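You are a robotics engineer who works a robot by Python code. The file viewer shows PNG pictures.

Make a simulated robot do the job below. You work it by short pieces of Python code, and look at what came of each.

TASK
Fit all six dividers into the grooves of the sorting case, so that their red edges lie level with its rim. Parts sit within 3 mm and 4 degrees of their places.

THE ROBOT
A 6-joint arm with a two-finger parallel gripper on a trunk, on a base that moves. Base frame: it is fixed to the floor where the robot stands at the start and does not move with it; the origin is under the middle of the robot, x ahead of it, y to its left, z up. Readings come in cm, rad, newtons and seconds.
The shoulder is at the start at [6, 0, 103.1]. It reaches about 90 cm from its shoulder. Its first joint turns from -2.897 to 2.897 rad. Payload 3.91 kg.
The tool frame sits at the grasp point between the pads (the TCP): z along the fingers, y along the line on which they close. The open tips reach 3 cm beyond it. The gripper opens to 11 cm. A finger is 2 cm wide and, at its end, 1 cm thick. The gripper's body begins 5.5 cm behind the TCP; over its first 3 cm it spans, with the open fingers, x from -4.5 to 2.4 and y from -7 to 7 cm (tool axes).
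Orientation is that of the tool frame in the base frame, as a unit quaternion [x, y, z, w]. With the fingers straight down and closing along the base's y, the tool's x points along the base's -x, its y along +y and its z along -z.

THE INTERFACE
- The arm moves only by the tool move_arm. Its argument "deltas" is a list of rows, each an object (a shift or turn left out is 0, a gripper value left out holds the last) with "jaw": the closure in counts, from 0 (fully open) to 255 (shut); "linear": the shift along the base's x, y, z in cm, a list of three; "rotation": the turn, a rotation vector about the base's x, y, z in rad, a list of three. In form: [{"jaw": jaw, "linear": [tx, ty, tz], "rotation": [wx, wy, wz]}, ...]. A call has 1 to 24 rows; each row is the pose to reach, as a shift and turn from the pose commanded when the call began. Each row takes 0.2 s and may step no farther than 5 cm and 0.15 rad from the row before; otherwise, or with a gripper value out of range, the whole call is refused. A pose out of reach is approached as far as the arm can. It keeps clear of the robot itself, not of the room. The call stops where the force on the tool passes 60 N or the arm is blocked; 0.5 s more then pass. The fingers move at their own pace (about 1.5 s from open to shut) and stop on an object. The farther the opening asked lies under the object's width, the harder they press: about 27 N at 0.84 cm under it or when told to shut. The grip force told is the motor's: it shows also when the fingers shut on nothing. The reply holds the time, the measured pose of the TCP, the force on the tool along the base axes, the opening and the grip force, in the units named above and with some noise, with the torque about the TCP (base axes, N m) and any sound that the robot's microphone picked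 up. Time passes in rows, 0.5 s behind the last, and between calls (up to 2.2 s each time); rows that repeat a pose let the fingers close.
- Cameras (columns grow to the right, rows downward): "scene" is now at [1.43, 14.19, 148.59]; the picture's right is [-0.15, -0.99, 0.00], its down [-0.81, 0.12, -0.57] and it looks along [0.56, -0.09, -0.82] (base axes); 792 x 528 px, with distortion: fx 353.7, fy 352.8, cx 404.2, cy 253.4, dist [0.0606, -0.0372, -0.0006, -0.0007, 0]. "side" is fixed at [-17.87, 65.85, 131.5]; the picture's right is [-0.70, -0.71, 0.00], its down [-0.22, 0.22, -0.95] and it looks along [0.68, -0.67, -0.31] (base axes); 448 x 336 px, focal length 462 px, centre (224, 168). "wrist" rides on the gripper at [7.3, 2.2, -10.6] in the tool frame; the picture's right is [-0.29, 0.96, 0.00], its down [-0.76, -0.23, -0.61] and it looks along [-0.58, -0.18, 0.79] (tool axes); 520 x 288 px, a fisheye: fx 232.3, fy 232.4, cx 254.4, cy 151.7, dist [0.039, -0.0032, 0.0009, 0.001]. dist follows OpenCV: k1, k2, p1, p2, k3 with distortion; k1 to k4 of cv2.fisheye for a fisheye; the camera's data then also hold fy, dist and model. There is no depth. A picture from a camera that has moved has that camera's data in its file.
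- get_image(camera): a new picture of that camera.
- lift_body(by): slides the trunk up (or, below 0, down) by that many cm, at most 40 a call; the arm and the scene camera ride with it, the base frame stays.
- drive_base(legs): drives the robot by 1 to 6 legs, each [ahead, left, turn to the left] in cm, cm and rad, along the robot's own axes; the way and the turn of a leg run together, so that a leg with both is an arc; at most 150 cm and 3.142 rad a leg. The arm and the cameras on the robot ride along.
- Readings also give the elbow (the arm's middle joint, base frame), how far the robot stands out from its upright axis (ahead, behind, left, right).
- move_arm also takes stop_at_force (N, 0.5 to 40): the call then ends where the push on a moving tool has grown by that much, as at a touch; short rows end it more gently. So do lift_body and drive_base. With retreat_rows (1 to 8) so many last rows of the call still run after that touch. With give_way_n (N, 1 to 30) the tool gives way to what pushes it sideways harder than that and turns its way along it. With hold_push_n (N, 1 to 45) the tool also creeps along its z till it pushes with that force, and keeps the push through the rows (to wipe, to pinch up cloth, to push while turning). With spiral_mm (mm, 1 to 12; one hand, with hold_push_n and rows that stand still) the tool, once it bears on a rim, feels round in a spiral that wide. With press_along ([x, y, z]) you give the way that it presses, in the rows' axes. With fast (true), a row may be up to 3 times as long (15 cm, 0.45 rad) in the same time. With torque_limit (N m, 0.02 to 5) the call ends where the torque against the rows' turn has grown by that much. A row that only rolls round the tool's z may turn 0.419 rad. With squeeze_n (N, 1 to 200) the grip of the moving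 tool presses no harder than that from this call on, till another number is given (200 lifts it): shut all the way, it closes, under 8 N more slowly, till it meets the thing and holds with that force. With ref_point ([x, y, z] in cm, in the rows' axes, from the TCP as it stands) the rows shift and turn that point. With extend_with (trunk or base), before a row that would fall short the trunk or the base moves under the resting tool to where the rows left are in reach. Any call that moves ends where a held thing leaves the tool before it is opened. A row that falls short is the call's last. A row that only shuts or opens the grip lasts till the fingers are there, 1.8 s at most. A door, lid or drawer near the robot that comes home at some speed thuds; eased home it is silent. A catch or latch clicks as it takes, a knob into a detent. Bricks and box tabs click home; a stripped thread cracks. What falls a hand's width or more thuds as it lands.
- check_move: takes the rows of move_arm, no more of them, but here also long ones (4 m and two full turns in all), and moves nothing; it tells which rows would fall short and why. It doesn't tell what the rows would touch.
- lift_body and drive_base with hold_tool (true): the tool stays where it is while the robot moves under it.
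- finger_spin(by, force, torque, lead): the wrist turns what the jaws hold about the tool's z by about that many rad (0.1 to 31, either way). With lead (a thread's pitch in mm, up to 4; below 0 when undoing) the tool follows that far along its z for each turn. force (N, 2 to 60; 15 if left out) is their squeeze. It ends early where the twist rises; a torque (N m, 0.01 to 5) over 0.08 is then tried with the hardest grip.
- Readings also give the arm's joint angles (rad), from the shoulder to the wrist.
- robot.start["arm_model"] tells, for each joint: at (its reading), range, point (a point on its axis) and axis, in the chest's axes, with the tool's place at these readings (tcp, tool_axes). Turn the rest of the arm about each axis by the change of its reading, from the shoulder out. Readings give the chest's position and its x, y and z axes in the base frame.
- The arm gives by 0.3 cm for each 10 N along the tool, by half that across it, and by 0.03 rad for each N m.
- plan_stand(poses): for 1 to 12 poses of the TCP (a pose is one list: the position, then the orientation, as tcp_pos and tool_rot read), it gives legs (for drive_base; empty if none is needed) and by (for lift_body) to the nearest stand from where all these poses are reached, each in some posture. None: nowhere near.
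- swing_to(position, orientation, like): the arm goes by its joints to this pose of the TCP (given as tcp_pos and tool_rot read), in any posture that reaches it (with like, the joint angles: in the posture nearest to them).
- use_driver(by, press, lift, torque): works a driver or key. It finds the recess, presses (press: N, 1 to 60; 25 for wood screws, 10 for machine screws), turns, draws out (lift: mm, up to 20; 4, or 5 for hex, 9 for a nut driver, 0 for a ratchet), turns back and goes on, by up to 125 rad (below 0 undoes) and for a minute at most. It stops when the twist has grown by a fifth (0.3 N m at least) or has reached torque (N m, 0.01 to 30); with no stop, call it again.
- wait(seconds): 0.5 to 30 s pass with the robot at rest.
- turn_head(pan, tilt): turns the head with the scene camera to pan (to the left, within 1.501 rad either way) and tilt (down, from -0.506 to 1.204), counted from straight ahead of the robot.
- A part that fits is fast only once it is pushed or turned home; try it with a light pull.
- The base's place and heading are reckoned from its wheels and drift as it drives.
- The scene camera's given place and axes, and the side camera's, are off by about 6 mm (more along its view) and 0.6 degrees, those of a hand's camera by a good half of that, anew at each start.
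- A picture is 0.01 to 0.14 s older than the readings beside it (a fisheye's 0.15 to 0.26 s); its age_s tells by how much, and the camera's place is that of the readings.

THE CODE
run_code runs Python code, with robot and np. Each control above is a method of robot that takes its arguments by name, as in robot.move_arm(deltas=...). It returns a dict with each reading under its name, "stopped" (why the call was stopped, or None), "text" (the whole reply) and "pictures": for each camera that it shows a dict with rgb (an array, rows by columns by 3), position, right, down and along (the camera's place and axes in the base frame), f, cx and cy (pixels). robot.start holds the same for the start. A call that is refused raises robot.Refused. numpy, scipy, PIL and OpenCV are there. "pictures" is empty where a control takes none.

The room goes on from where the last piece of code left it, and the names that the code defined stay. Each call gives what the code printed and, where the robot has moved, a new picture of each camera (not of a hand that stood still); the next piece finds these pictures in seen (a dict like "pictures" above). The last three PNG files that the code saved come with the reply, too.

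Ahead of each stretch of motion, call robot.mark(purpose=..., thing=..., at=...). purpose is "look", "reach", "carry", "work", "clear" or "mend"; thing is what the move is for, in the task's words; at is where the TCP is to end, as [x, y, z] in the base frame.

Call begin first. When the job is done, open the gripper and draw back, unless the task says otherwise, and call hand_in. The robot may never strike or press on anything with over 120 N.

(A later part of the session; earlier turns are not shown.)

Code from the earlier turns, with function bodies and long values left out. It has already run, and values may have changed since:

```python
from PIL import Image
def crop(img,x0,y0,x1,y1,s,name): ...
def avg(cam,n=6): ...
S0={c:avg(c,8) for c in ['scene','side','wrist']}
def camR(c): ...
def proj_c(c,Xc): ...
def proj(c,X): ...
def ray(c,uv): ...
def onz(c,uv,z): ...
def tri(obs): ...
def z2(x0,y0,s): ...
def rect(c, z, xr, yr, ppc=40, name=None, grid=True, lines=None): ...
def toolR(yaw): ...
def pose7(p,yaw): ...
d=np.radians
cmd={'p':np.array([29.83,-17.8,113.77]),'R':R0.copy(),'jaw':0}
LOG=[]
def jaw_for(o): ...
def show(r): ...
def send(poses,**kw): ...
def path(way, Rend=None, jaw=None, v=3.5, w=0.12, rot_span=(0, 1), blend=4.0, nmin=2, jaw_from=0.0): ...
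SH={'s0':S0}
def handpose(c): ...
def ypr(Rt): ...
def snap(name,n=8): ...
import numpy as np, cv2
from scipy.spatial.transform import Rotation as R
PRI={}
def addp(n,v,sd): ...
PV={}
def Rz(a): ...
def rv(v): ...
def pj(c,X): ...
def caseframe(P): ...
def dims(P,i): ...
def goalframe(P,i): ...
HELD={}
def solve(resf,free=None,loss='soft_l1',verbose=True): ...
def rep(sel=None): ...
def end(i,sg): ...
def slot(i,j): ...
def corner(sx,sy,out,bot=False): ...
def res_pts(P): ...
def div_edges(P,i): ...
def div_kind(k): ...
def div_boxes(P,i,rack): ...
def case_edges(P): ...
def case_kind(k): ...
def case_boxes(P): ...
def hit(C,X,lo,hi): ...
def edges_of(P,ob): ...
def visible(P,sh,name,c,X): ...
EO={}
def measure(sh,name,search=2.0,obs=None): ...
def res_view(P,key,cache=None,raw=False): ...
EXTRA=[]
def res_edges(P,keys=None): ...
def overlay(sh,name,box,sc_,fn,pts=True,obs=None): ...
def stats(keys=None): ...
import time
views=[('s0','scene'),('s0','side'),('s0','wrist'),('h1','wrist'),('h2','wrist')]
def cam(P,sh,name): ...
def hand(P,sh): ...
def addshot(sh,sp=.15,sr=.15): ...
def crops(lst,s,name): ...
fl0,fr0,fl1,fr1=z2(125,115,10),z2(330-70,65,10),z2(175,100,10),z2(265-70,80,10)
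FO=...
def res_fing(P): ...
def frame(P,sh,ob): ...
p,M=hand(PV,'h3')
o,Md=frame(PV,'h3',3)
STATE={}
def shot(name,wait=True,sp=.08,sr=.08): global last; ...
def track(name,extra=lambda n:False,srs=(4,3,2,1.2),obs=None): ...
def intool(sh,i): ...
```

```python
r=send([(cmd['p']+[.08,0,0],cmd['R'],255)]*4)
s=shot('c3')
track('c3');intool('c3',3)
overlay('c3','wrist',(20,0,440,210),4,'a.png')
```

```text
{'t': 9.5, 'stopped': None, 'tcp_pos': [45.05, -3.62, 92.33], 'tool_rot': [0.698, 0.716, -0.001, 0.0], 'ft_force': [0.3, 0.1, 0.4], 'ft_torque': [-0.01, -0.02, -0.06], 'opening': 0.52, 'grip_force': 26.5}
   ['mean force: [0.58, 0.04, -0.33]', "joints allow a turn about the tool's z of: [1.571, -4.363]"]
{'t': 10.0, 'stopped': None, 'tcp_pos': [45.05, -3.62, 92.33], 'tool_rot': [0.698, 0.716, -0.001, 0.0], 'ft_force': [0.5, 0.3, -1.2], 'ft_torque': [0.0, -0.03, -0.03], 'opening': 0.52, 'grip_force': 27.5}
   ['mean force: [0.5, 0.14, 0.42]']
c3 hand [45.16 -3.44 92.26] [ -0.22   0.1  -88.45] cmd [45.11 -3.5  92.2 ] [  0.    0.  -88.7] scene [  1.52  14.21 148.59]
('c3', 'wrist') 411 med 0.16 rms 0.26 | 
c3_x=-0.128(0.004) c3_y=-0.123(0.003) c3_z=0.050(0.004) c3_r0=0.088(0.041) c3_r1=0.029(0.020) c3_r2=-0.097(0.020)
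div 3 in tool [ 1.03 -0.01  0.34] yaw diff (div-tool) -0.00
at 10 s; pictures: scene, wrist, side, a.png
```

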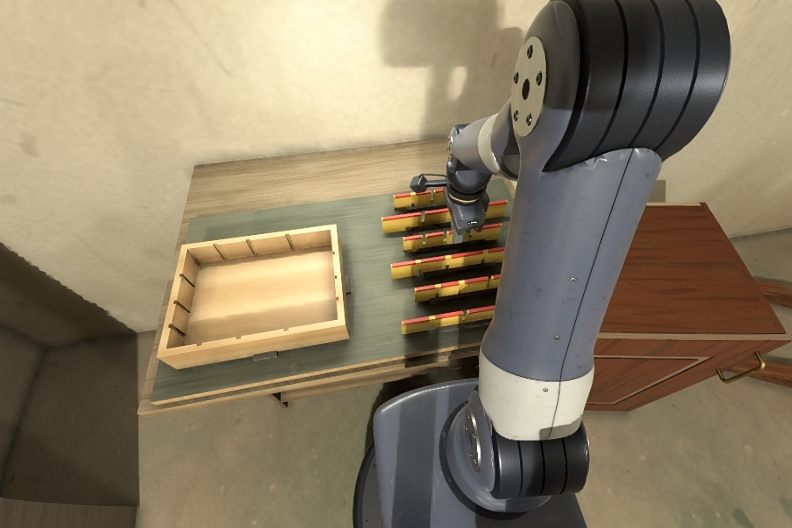

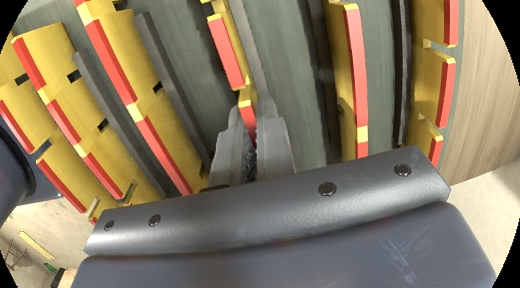

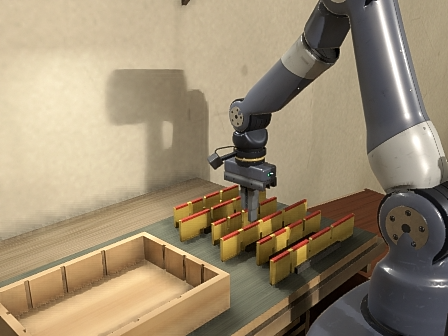

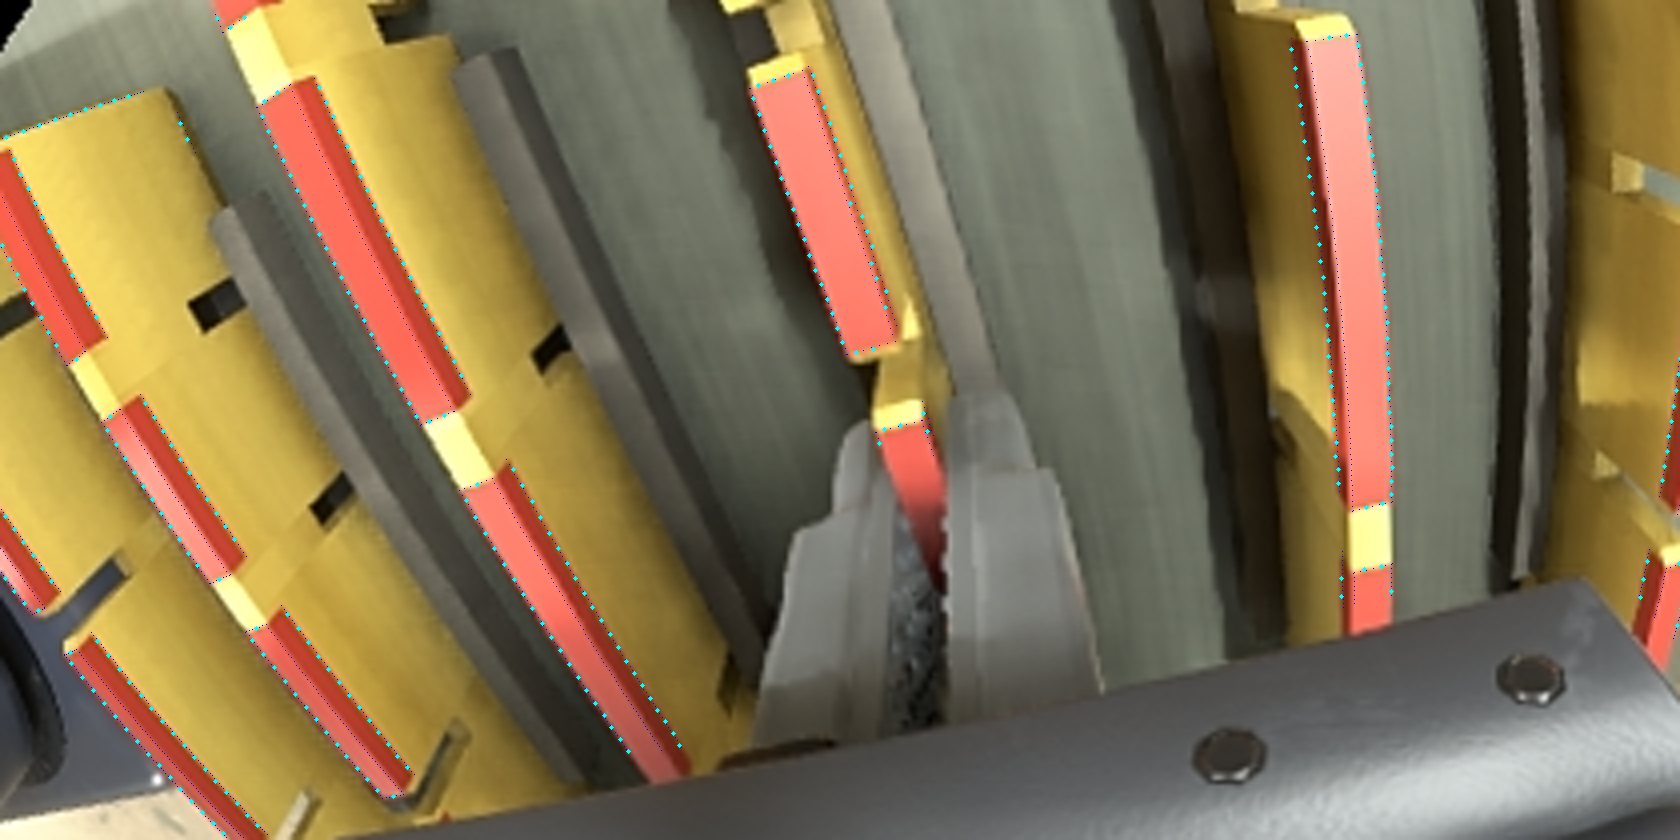

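```python
def hold(i,sh):
    st=f'k{i}';p,M=hand(PV,sh);o,Md=frame(PV,sh,i);Q=M.T@Md
    HELD[st]=np.diag(np.sign(np.diag(Q)));q=(o-p)@M;w=R.from_matrix(Q@HELD[st].T).as_rotvec()
    addp(st+'x',q[0],.5);addp(st+'y',0,.025);addp(st+'z',q[2],.5);addp(st+'rx',0,d(.1));addp(st+'ry',w[1],d(1));addp(st+'rz',0,d(.08))
    def tie(P):
        p,M=hand(P,sh);o,Md=frame(P,sh,i);q=(o-p)@M;Q=M.T@Md@HELD[st].T
        return np.array([(P[st+'x']-q[0])/.02,(P[st+'z']-q[2])/.02,(P[st+'ry']-Q[0,2])/d(.1)])
    EXTRA.append(tie);STATE[i]=st;print(st,q,np.degrees(w))
def goal_tcp(i,P=None):
    P=P or PV;st=f'k{i}';o,Mg=goalframe(P,i)
    M=Mg@(rv([P[st+'rx'],P[st+'ry'],P[st+'rz']])@HELD[st]).T
    return o-M@[P[st+'x'],P[st+'y'],P[st+'z']],M
hold(3,'c3')
gp,gM=goal_tcp(3);print(gp,ypr(gM))
robot.mark(purpose='carry',thing='first short divider',at=[float(v) for v in gp])
c0=cmd['p'].copy()
pp=path([c0+[0,0,11],[gp[0],gp[1],104]],gM,v=4.2,rot_span=(.15,.95),blend=6)
print(len(pp));print(np.array([np.r_[p,ypr(M)[2]] for p,M,j in pp]))
r=send(pp)
s=shot('a3')
```

```text
k3 [ 1.03 -0.01  0.34] [-0.13  0.13  0.  ]
[38.83 43.55 93.45] [ 0.   -0.13  1.49]
22
[[ 45.11  -3.5   92.51 -88.7 ]
 [ 45.11  -3.5   93.44 -88.7 ]
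 [ 45.11  -3.5   94.99 -88.7 ]
 [ 45.11  -3.5   97.16 -88.7 ]
 [ 45.06  -3.09  99.9  -88.7 ]
 [ 44.79  -1.08 102.45 -83.4 ]
 [ 44.35   2.16 103.29 -76.57]
 [ 43.9    5.54 103.35 -69.74]
 [ 43.45   8.92 103.41 -62.91]
 [ 43.    12.3  103.47 -56.08]
 [ 42.55  15.67 103.53 -49.24]
 [ 42.1   19.05 103.58 -42.41]
 [ 41.65  22.43 103.64 -35.58]
 [ 41.19  25.81 103.7  -28.75]
 [ 40.74  29.19 103.76 -21.91]
 [ 40.29  32.57 103.81 -15.08]
 [ 39.85  35.87 103.87  -8.4 ]
 [ 39.48  38.63 103.92  -2.81]
 [ 39.19  40.78 103.95   1.49]
 [ 38.99  42.32 103.98   1.49]
 [ 38.87  43.24 103.99   1.49]
 [ 38.83  43.55 104.     1.49]]
{'t': 15.1, 'stopped': None, 'tcp_pos': [38.9, 43.57, 104.0], 'tool_rot': [-0.014, 1.0, -0.001, 0.001], 'ft_force': [0.2, 0.0, 0.1], 'ft_torque': [0.01, 0.02, -0.01], 'opening': 0.52, 'grip_force': 26.9}
   ["joints allow a turn about the tool's z of: [2.094, -3.84]"]
{'t': 15.6, 'stopped': None, 'tcp_pos': [38.9, 43.56, 104.0], 'tool_rot': [-0.014, 1.0, -0.001, 0.001], 'ft_force': [0.2, 0.5, -0.6], 'ft_torque': [-0.04, -0.05, 0.04], 'opening': 0.52, 'grip_force': 26.6}
   ['mean force: [-0.14, 0.06, -0.4]']
a3 hand [ 38.73  43.53 103.97] [-0.19 -0.13  1.6 ] cmd [ 38.83  43.55 104.  ] [ 0.   -0.13  1.49] scene [  1.5   14.38 148.57]
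at 16 s; pictures: scene, wrist, side
```

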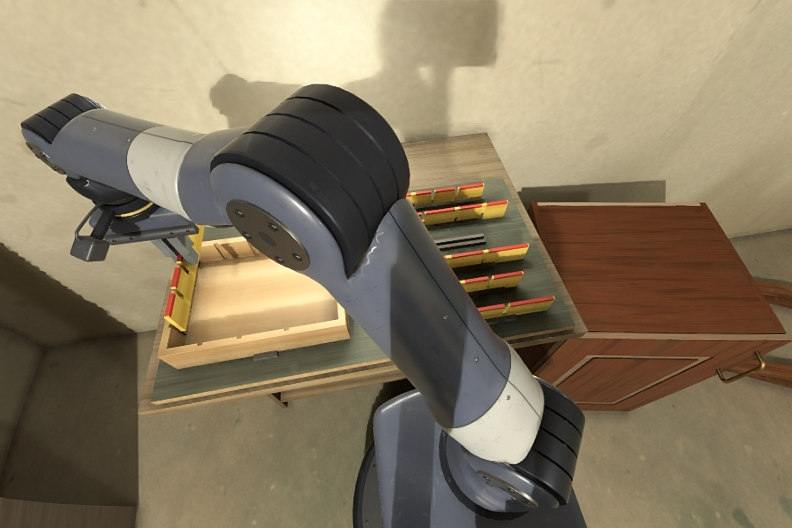

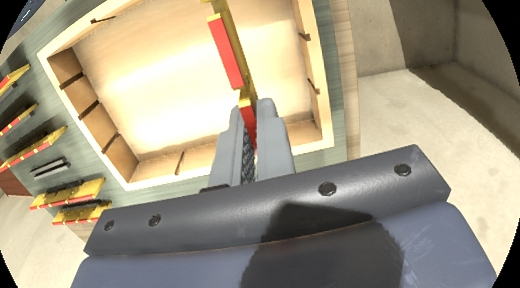

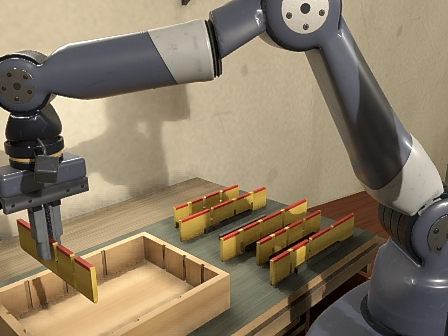

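```python
def cam(P,sh,name):
    c=SH[sh][name]
    if '_R' not in c: c['_R']=camR(c)
    q={k:c[k] for k in ('f','cx','cy','fy','dist','model','rgb','f32') if k in c}
    M0=c['_R'];p0=c['position']
    if name=='wrist' and f'{sh}_x' in P:
        Q=rv([P[f'{sh}_r{k}'] for k in range(3)]);tp=SH[sh]['p']
        p0=tp+Q@(p0-tp)+[P[f'{sh}_x'],P[f'{sh}_y'],P[f'{sh}_z']];M0=M0@Q.T
    if name=='scene' and f'{sh}_sx' in P: p0=p0+[P[f'{sh}_sx'],P[f'{sh}_sy'],P[f'{sh}_sz']]
    M=rv([P[f'{name}_r{k}'] for k in range(3)])@M0
    q['position']=p0+np.array([P[f'{name}_p{k}'] for k in range(3)])@M0
    q['fy']=c.get('fy',c['f'])*(1+P[name+'_f']);q['f']=c['f']*(1+P[name+'_f'])
    if name=='wrist': q['cx']+=P['wrist_cx'];q['cy']+=P['wrist_cy']
    q['right'],q['down'],q['along']=M;q['M']=M
    return q
def armmask(sh):
    for name in('scene','side'):
        im=cv2.GaussianBlur(SH[sh][name]['f32'],(0,0),1);r_,g_,b_=im[...,0],im[...,1],im[...,2]
        ch=np.abs(im-cv2.GaussianBlur(S0[name]['f32'],(0,0),1)).max(2)>12
        m=(((b_>g_-3)&(b_>r_-4))|((b_>.86*r_)&(r_>g_)&(r_>120)&ch)).astype(np.uint8)
        m=cv2.dilate(cv2.morphologyEx(m,cv2.MORPH_OPEN,np.ones((4,4))),np.ones((9,9)))
        SH[sh][name]['mask']=1-m
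    for k in 'xyz': addp(f'{sh}_s{k}',0,.03)
def useread(sh,sp=.07):
    dv=(np.array(SH[sh]['read']['tcp_pos'])-SH[sh]['p'])/2
    for k,v in zip('xyz',dv): PRI[f'{sh}_{k}']=(v,sp)
SH['s0']['read']=robot.start;SH['h1']['read']=LOG[0];SH['h3']['read']={'tcp_pos':[44.91,-3.46,97.08]}
for sh in['s0','h1','h3','g3','c3','a3']: useread(sh)
for k in 'xyz': PRI['h1_'+k]=(PRI['h1_'+k][0],.12)
EO.pop(('h2','wrist'));views.remove(('h2','wrist'))
for n in list(PRI):
    if n.startswith('h2_'): PRI.pop(n)
armmask('a3');track('a3')
views+=[('g3','wrist'),('c3','wrist'),('a3','wrist'),('a3','scene'),('a3','side')]
t0=time.time()
for sr in (1.8,1.2):
    for v in views: measure(*v,search=sr if v[0]=='a3' else 1.2)
    solve(res_edges,loss='cauchy')
stats();rep();print(time.time()-t0)
overlay('a3','wrist',(0,0,400,230),4,'a.png');overlay('a3','scene',(145,210,365,380),7,'b.png');overlay('a3','side',(0,200,240,336),7,'c.png')
```

```text
('a3', 'wrist') 427 med 0.23 rms 0.36 | 
a3_x=-0.105(0.014) a3_y=-0.307(0.010) a3_z=-0.090(0.014) a3_r0=0.012(0.032) a3_r1=-0.103(0.045) a3_r2=-0.049(0.018) a3_sx=0.000(0.030) a3_sy=0.000(0.030) a3_sz=0.000(0.030)
n 4279 median|r| 0.25 rms 0.9
n 4268 median|r| 0.24 rms 0.64
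('s0', 'scene') 609 med 0.12 rms 0.22 | ('s0', 'side') 456 med 0.07 rms 0.22 | ('s0', 'wrist') 291 med 0.21 rms 0.37 | ('h1', 'wrist') 397 med 0.14 rms 0.29 | ('h3', 'wrist') 445 med 0.11 rms 0.31 | ('g3', 'wrist') 430 med 0.13 rms 0.24 | ('c3', 'wrist') 412 med 0.11 rms 0.20 | ('a3', 'wrist') 420 med 0.17 rms 0.33 | ('a3', 'scene') 344 med 0.12 rms 0.23 | ('a3', 'side') 439 med 0.08 rms 0.24 | 
wrist_r0=-0.273(0.068) wrist_p0=-0.111(0.016) wrist_r1=-0.113(0.080) wrist_p1=0.226(0.049) wrist_r2=0.478(0.049) wrist_p2=0.561(0.081) wrist_f=0.001(0.001) scene_r0=-0.497(0.047) scene_p0=-0.161(0.075) scene_r1=-0.161(0.053) scene_p1=-0.111(0.080) scene_r2=-0.279(0.050) scene_p2=-0.000(0.145) scene_f=-0.001(0.002) side_r0=-0.095(0.028) side_p0=0.186(0.099) side_r1=0.262(0.060) side_p1=0.089(0.098) side_r2=-0.349(0.030) side_p2=0.113(0.158) side_f=0.001(0.001) wrist_cx=-0.861(0.305) wrist_cy=-0.062(0.280) zt=87.325(0.098) h=4.623(0.017) t=0.629(0.015) Ls=20.626(0.036) Ll=27.601(0.047) s0=-5.996(0.012) s1=-1.508(0.008) s2=3.997(0.011) l0=-8.480(0.015) l1=-2.502(0.009) l2=4.972(0.011) me=0.223(0.013) ms=0.553(0.002) hr=0.548(0.006) sw=0.800(0.200) cx=38.146(0.047) cy=35.310(0.053) ca=1.421(0.063) zr=93.062(0.096) a=19.952(0.030) b=26.953(0.039) w=1.215(0.008) gw=0.674(0.020) gd=0.398(0.008) d1x=57.119(0.041) d1y=-2.234(0.044) d1a=-88.596(0.081) d2x=51.126(0.036) d2y=-2.344(0.041) d2a=91.449(0.070) d3x=45.074(0.033) d3y=-2.514(0.039) d3a=-88.622(0.071) d4x=39.105(0.033) d4y=-2.659(0.039) d4a=-88.651(0.064) d5x=33.112(0.034) d5y=-2.809(0.039) d5a=-88.627(0.068) d6x=27.122(0.037) d6y=-2.953(0.041) d6a=-88.648(0.065) tr=-0.011(0.008) gw2=0.716(0.010) s0_x=-0.030(0.050) s0_y=-0.016(0.049) s0_z=0.054(0.044) s0_r0=-0.100(0.059) s0_r1=-0.138(0.062) s0_r2=-0.006(0.048) h1_x=0.257(0.036) h1_y=0.098(0.036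) h1_z=-0.082(0.033) h1_r0=-0.001(0.057) h1_r1=-0.035(0.048) h1_r2=0.035(0.038) h3_x=0.010(0.034) h3_y=-0.012(0.033) h3_z=0.015(0.032) h3_r0=0.064(0.051) h3_r1=-0.046(0.042) h3_r2=0.018(0.037) fax=0.986(0.012) faz=2.996(0.076) fay=0.085(0.016) fcx=0.939(0.035) fcy=1.502(0.024) fcz=0.209(0.097) g3_x=-0.029(0.034) g3_y=-0.004(0.033) g3_z=0.027(0.033) g3_r0=0.084(0.051) g3_r1=-0.042(0.039) g3_r2=-0.008(0.038) c3_x=-0.058(0.034) c3_y=-0.093(0.033) c3_z=0.042(0.033) c3_r0=0.069(0.050) c3_r1=0.005(0.039) c3_r2=-0.063(0.038) k3x=1.015(0.029) k3y=-0.031(0.011) k3z=0.364(0.090) k3rx=-0.000(0.095) k3ry=0.149(0.093) k3rz=-0.007(0.063) a3_x=0.033(0.052) a3_y=-0.027(0.061) a3_z=-0.044(0.036) a3_r0=0.016(0.046) a3_r1=-0.046(0.052) a3_r2=-0.018(0.043) a3_sx=0.007(0.012) a3_sy=-0.001(0.011) a3_sz=0.001(0.018)
8.083321332931519
at 16 s; pictures: a.png, b.png, c.png
```

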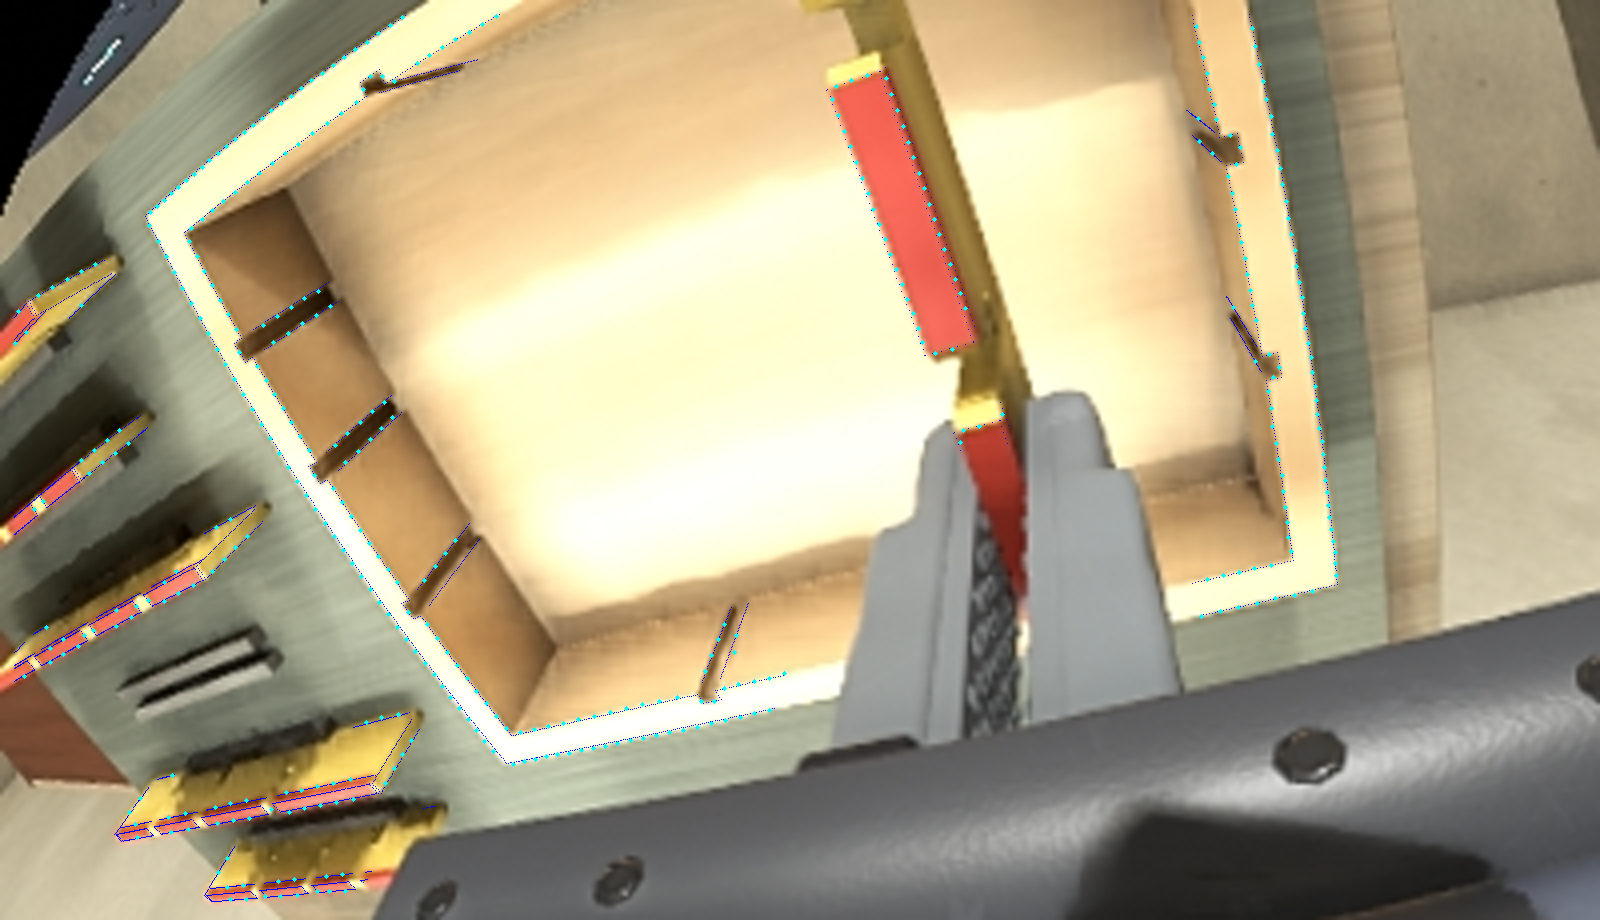

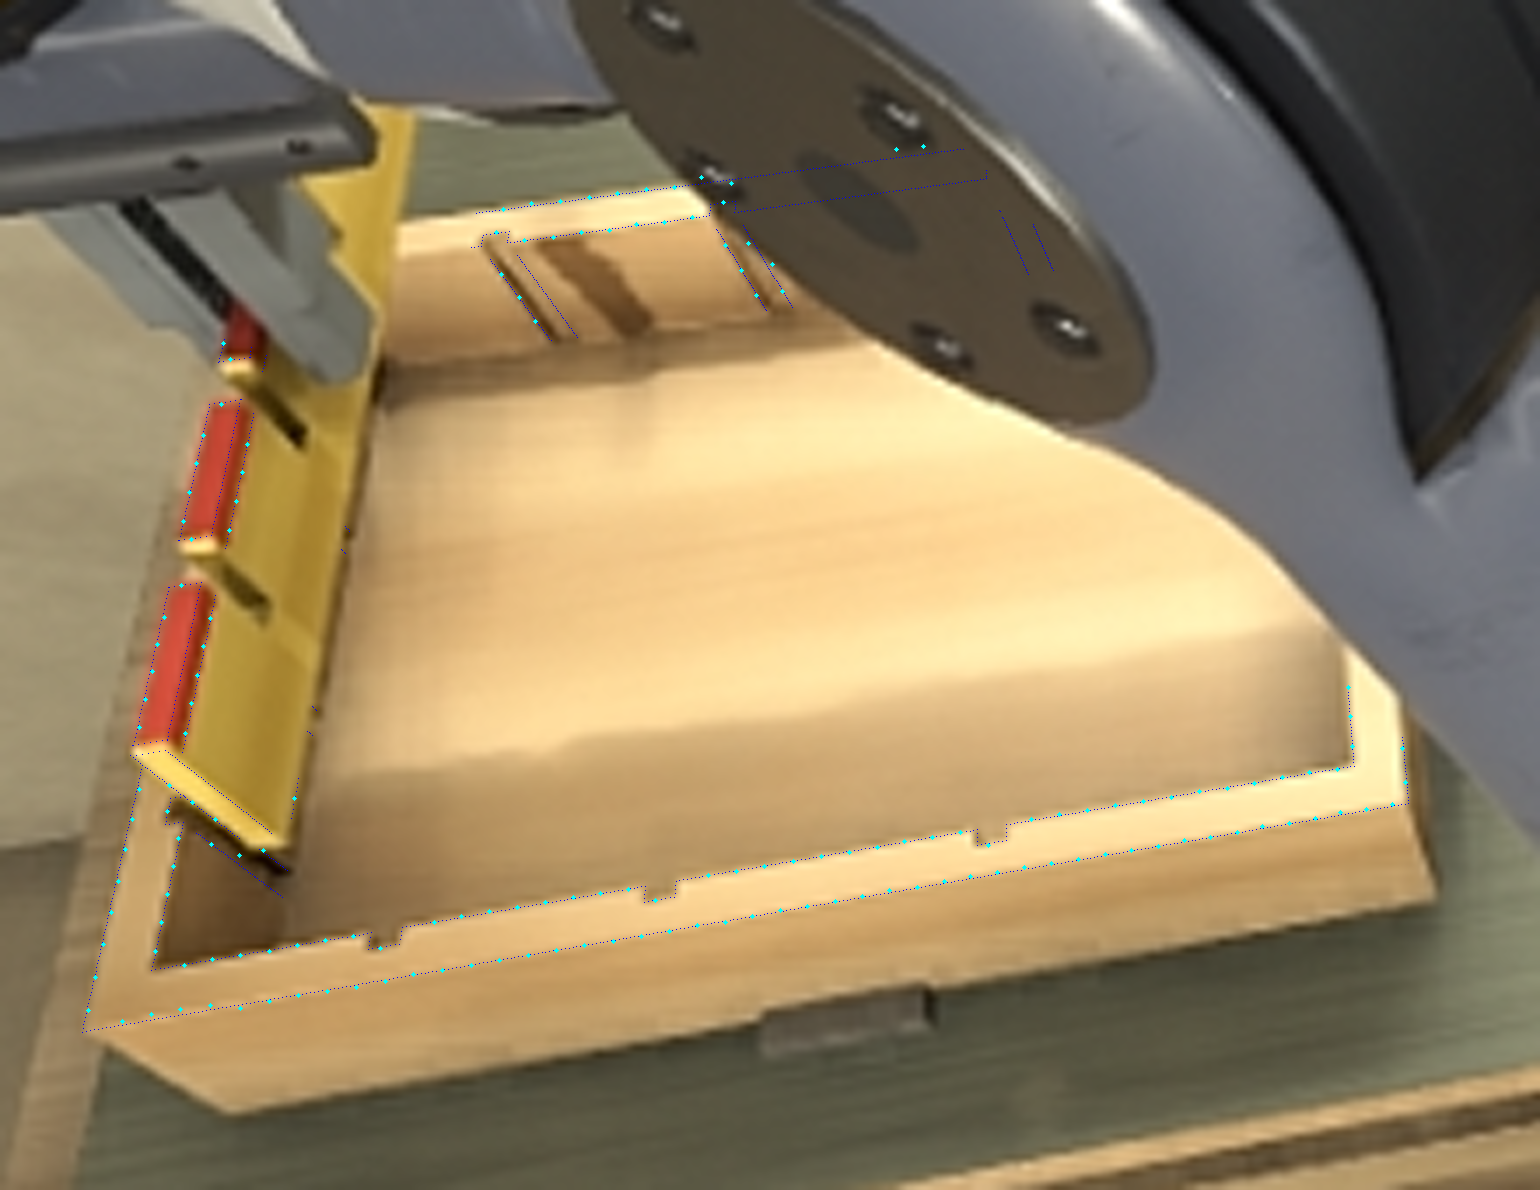

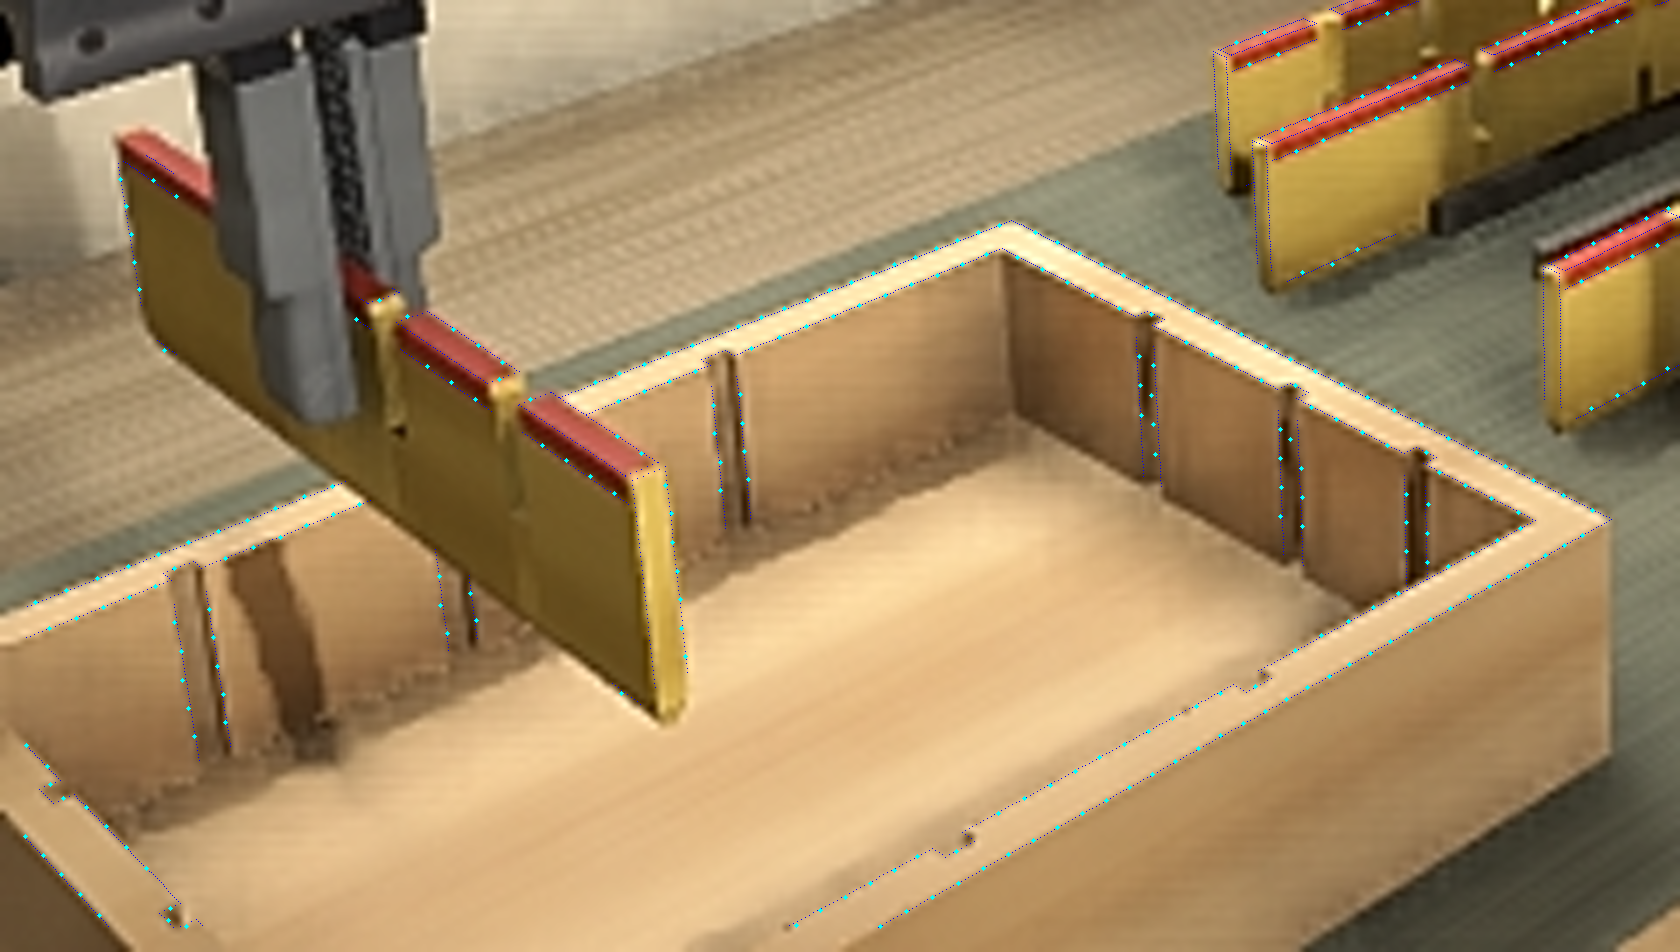

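```python
def err(sh,i):
    o,M=frame(PV,sh,i);og,Mg=goalframe(PV,i);L=dims(PV,i)[0]
    w=np.degrees(R.from_matrix(M@Mg.T).as_rotvec())
    e=[((o+M@[s*L/2,0,-5])-(og+Mg@[s*L/2,0,-5]))@Mg for s in(-1,1)]
    print('div',i,'offset base',o-og,'rot deg',w,'| bottom ends (along,across,up)',e[0],e[1])
    return (o+M@[0,0,-5])-(og+Mg@[0,0,-5]),w
err('a3',3)
gp,gM=goal_tcp(3);print(gp,ypr(gM));hp,hM=hand(PV,'a3');print('hand-cmd',hp-cmd['p'])
r=send(path([gp+[0.03,0.03,5.55]],gM,v=2.0))
s=shot('b3');useread('b3');armmask('b3');track('b3')
def fitshot(sh,extra=lambda n:False):
    ks=[(sh,c) for c in('wrist','scene','side')]
    for sr in(1.6,1.2):
        for k in ks: measure(*k,search=sr)
        solve(lambda P:res_edges(P,ks),free=lambda n:n.startswith(sh+'_') or extra(n),loss='cauchy',verbose=False)
    stats(ks)
err('b3',3);fitshot('b3');err('b3',3)
overlay('b3','scene',(145,210,365,380),7,'b.png',pts=False);overlay('b3','side',(0,200,240,336),7,'c.png',pts=False)
```

```text
div 3 offset base [-0.18 -0.34 10.5 ] rot deg [-0.17 -0.03  0.17] | bottom ends (along,across,up) [-0.19 -0.39 10.5 ] [-0.19 -0.33 10.5 ]
[38.95 43.84 93.43] [ 0.   -0.15  1.41]
hand-cmd [-0.06 -0.05 -0.07]
{'t': 16.8, 'stopped': None, 'tcp_pos': [39.07, 43.89, 99.13], 'tool_rot': [-0.014, 1.0, -0.001, 0.001], 'ft_force': [0.2, 0.6, -0.9], 'ft_torque': [-0.02, -0.02, -0.03], 'opening': 0.52, 'grip_force': 27.3}
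   ["joints allow a turn about the tool's z of: [2.094, -3.84]"]
{'t': 17.3, 'stopped': None, 'tcp_pos': [39.06, 43.89, 99.16], 'tool_rot': [-0.014, 1.0, -0.001, 0.001], 'ft_force': [0.2, -0.3, -0.8], 'ft_torque': [-0.01, 0.0, 0.04], 'opening': 0.52, 'grip_force': 27.2}
   ['mean force: [-0.03, 0.06, -0.26]']
b3 hand [39.08 43.83 99.  ] [-0.08 -0.24  1.46] cmd [38.98 43.87 98.98] [ 0.   -0.15  1.41] scene [  1.5   14.38 148.57]
('b3', 'wrist') 381 med 0.16 rms 0.34 | 
b3_x=-0.220(0.011) b3_y=-0.055(0.008) b3_z=0.029(0.015) b3_r0=-0.062(0.036) b3_r1=-0.006(0.047) b3_r2=0.127(0.019) b3_sx=0.000(0.030) b3_sy=0.000(0.030) b3_sz=0.000(0.030)
div 3 offset base [-0.09 -0.07  5.6 ] rot deg [-0.14 -0.09  0.17] | bottom ends (along,across,up) [-0.08 -0.11  5.58] [-0.08 -0.05  5.62]
('b3', 'wrist') 381 med 0.15 rms 0.34 | ('b3', 'scene') 368 med 0.13 rms 0.24 | ('b3', 'side') 428 med 0.08 rms 0.24 | 
div 3 offset base [-0.08 -0.06  5.6 ] rot deg [-0.17 -0.04  0.15] | bottom ends (along,across,up) [-0.07 -0.1   5.59] [-0.07 -0.05  5.61]
at 17 s; pictures: scene, wrist, side, b.png, c.png
```

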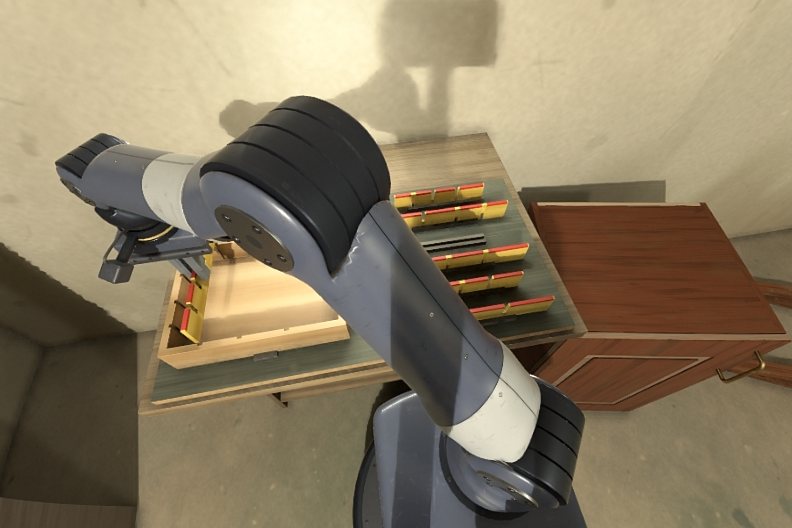

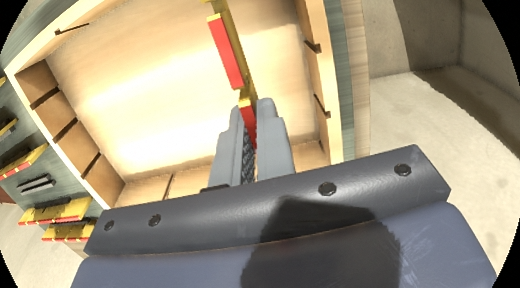

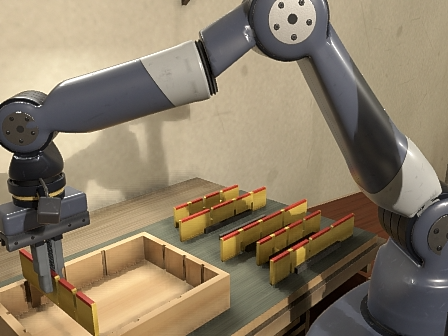

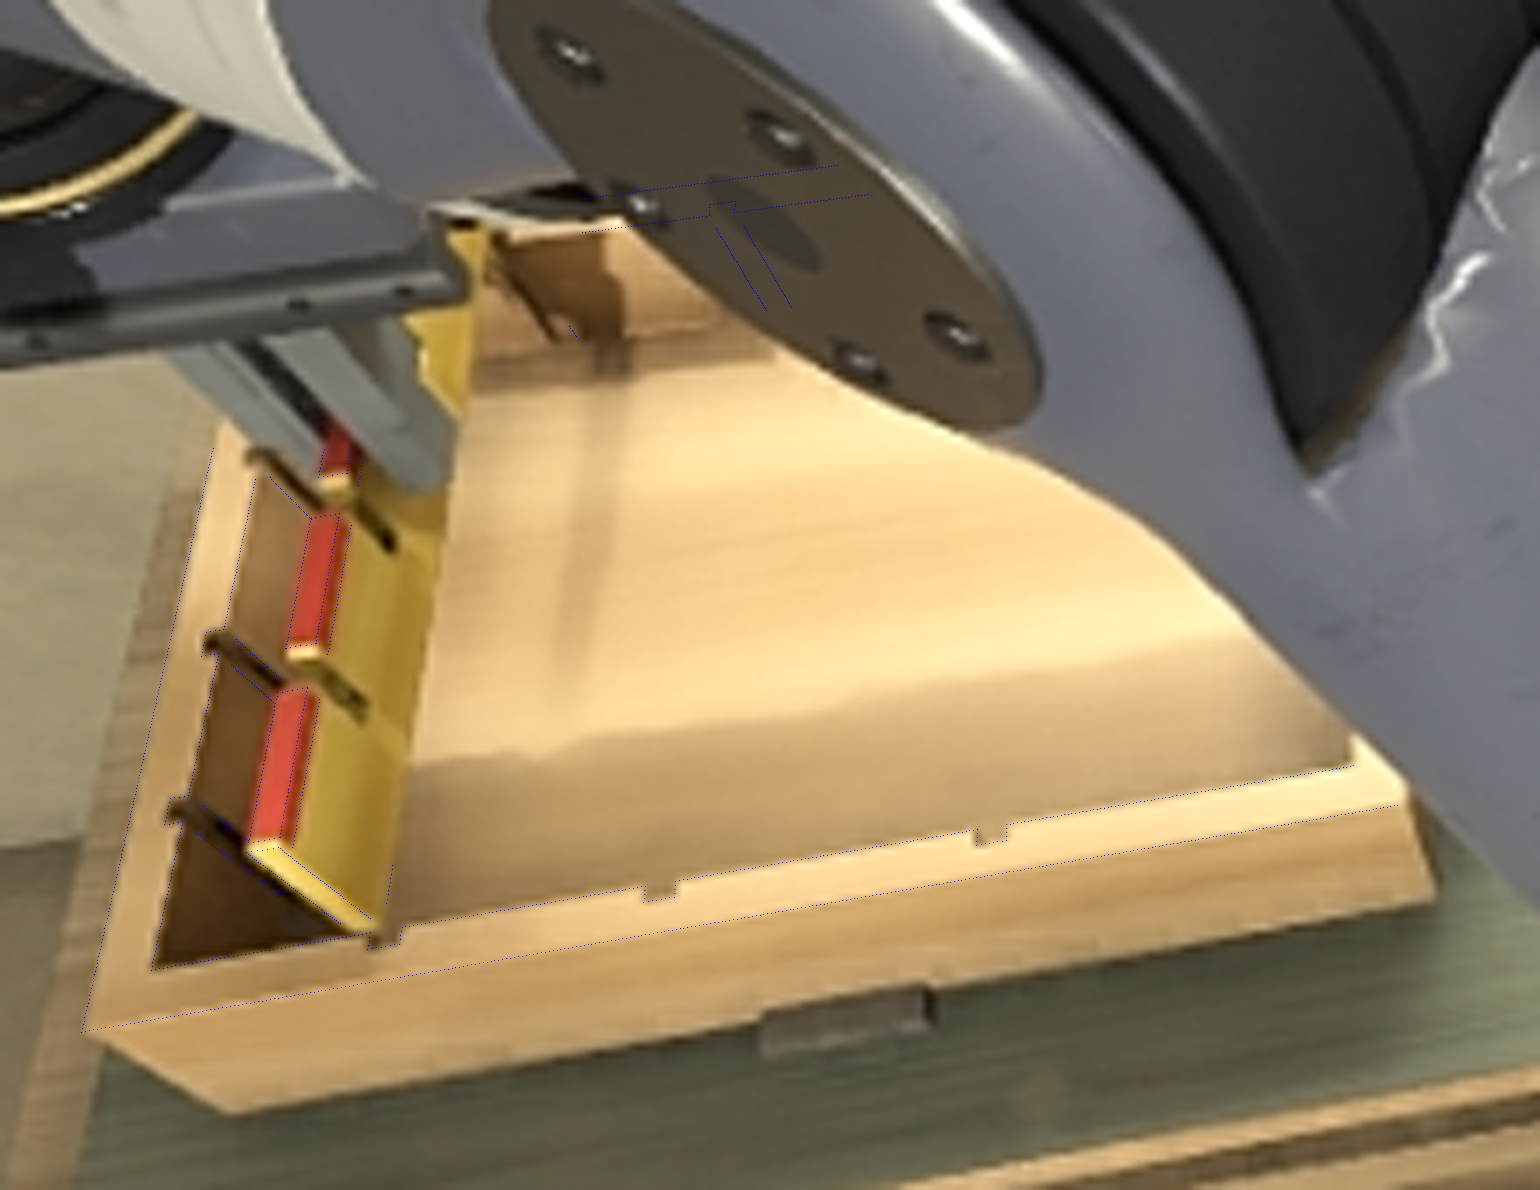

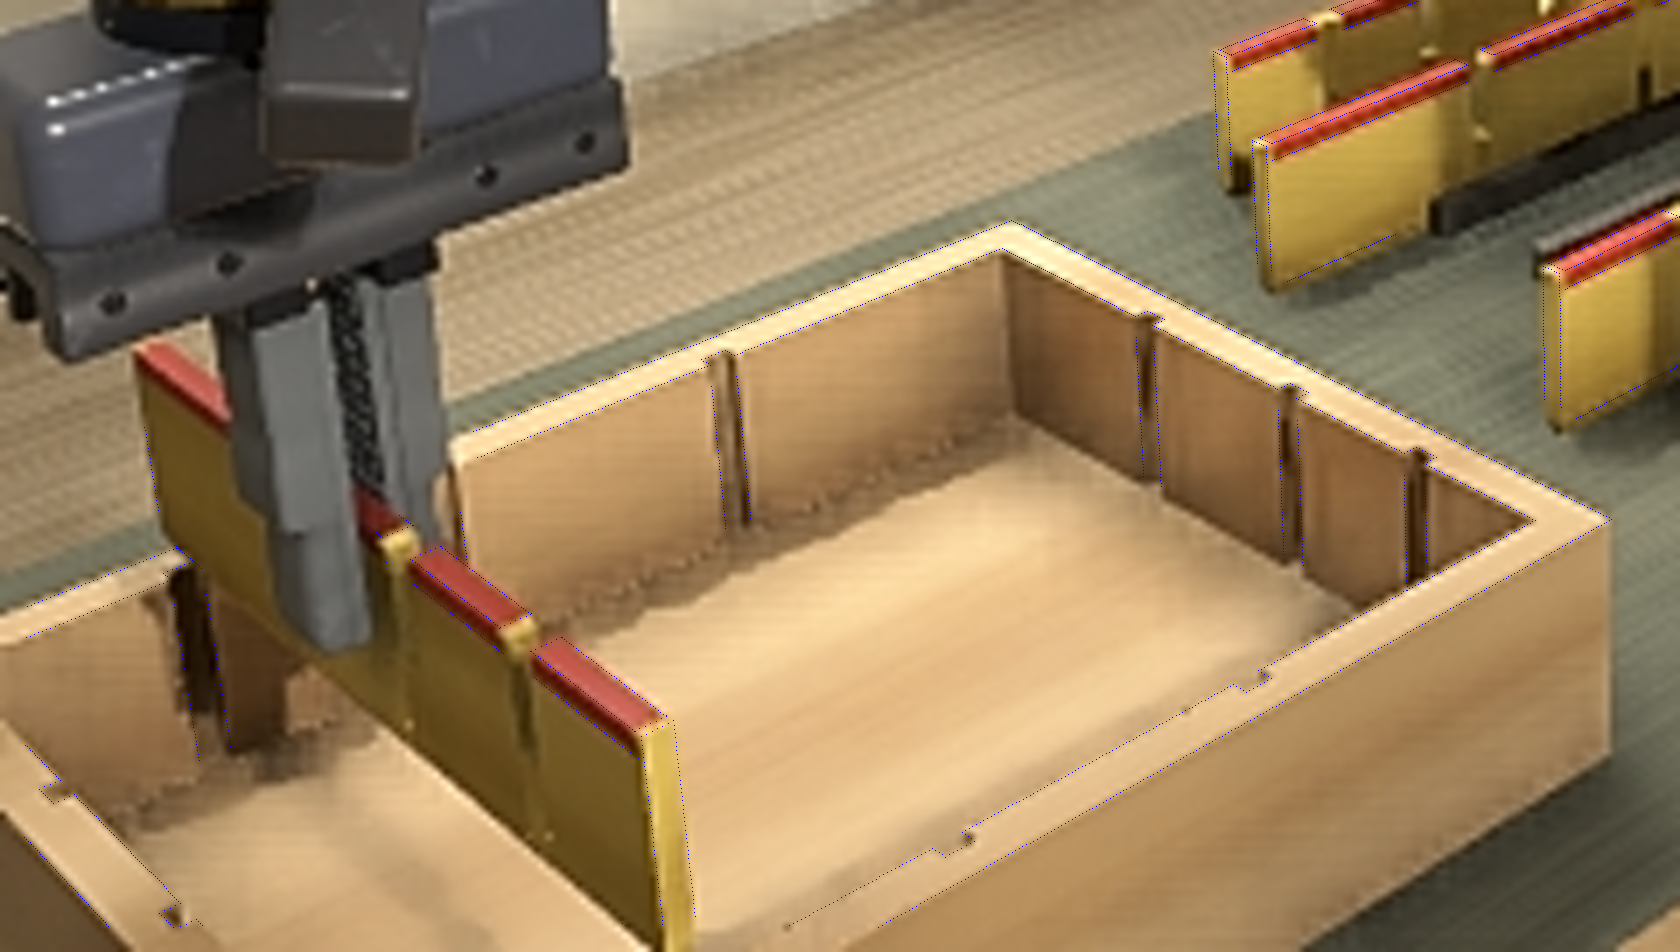

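```python
def insert(sh,i,F=8,over=.3,gain=1.0):
    e,w=err(sh,i)
    M=R.from_rotvec(-np.radians(w)*.7).as_matrix()@cmd['R'];c=cmd['p']-[e[0]*gain,e[1]*gain,0]
    D=e[2]+over
    zs=[.1,.3,.55,.8,1.1]+list(np.arange(1.5,D-.75,.48))+[D-.5,D-.25,D]
    return send([(c-[0,0,z],M,None) for z in zs],stop_at_force=F)
r=insert('b3',3)
s=shot('i3');useread('i3');armmask('i3');track('i3');fitshot('i3');err('i3',3)
overlay('i3','scene',(145,210,365,380),7,'b.png',pts=False);overlay('i3','side',(0,200,240,336),7,'c.png',pts=False)
```

```text
div 3 offset base [-0.08 -0.06  5.6 ] rot deg [-0.17 -0.04  0.15] | bottom ends (along,across,up) [-0.07 -0.1   5.59] [-0.07 -0.05  5.61]
{'t': 21.4, 'stopped': "stopped in row 16: the force on the tool changed by as much as was asked; the commanded pose now lies on the row's line, as far along as the tool got", 'tcp_pos': [39.14, 43.88, 93.56], 'tool_rot': [-0.013, 1.0, -0.001, 0.003], 'ft_force': [0.6, -0.7, 0.3], 'ft_torque': [0.03, 0.03, -0.07], 'opening': 0.52, 'grip_force': 27.6}
   ["joints allow a turn about the tool's z of: [2.094, -3.84]", "stopped in row 16: the force on the tool changed by as much as was asked; the commanded pose now lies on the row's line, as far along as the tool got"]
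{'t': 21.9, 'stopped': None, 'tcp_pos': [39.14, 43.88, 93.56], 'tool_rot': [-0.013, 1.0, -0.001, 0.003], 'ft_force': [-0.3, 0.3, -1.0], 'ft_torque': [0.01, 0.01, 0.01], 'opening': 0.52, 'grip_force': 26.6}
   ['mean force: [-0.01, -0.21, -0.07]']
i3 hand [39.11 43.9  93.44] [-0.09 -0.1   1.55] cmd [39.14 43.88 93.56] [-0.11 -0.35  1.49] scene [  1.5   14.39 148.57]
('i3', 'wrist') 309 med 0.20 rms 0.38 | 
i3_x=-0.080(0.008) i3_y=-0.084(0.006) i3_z=0.038(0.014) i3_r0=-0.039(0.035) i3_r1=-0.045(0.056) i3_r2=0.040(0.022) i3_sx=0.000(0.030) i3_sy=0.000(0.030) i3_sz=0.000(0.030)
('i3', 'wrist') 309 med 0.21 rms 0.37 | ('i3', 'scene') 351 med 0.12 rms 0.23 | ('i3', 'side') 362 med 0.08 rms 0.26 | 
div 3 offset base [ 0.09 -0.02  0.04] rot deg [-0.16  0.04  0.15] | bottom ends (along,across,up) [ 0.08 -0.07  0.05] [ 0.08 -0.01  0.03]
at 22 s; pictures: scene, wrist, side, b.png, c.png
```

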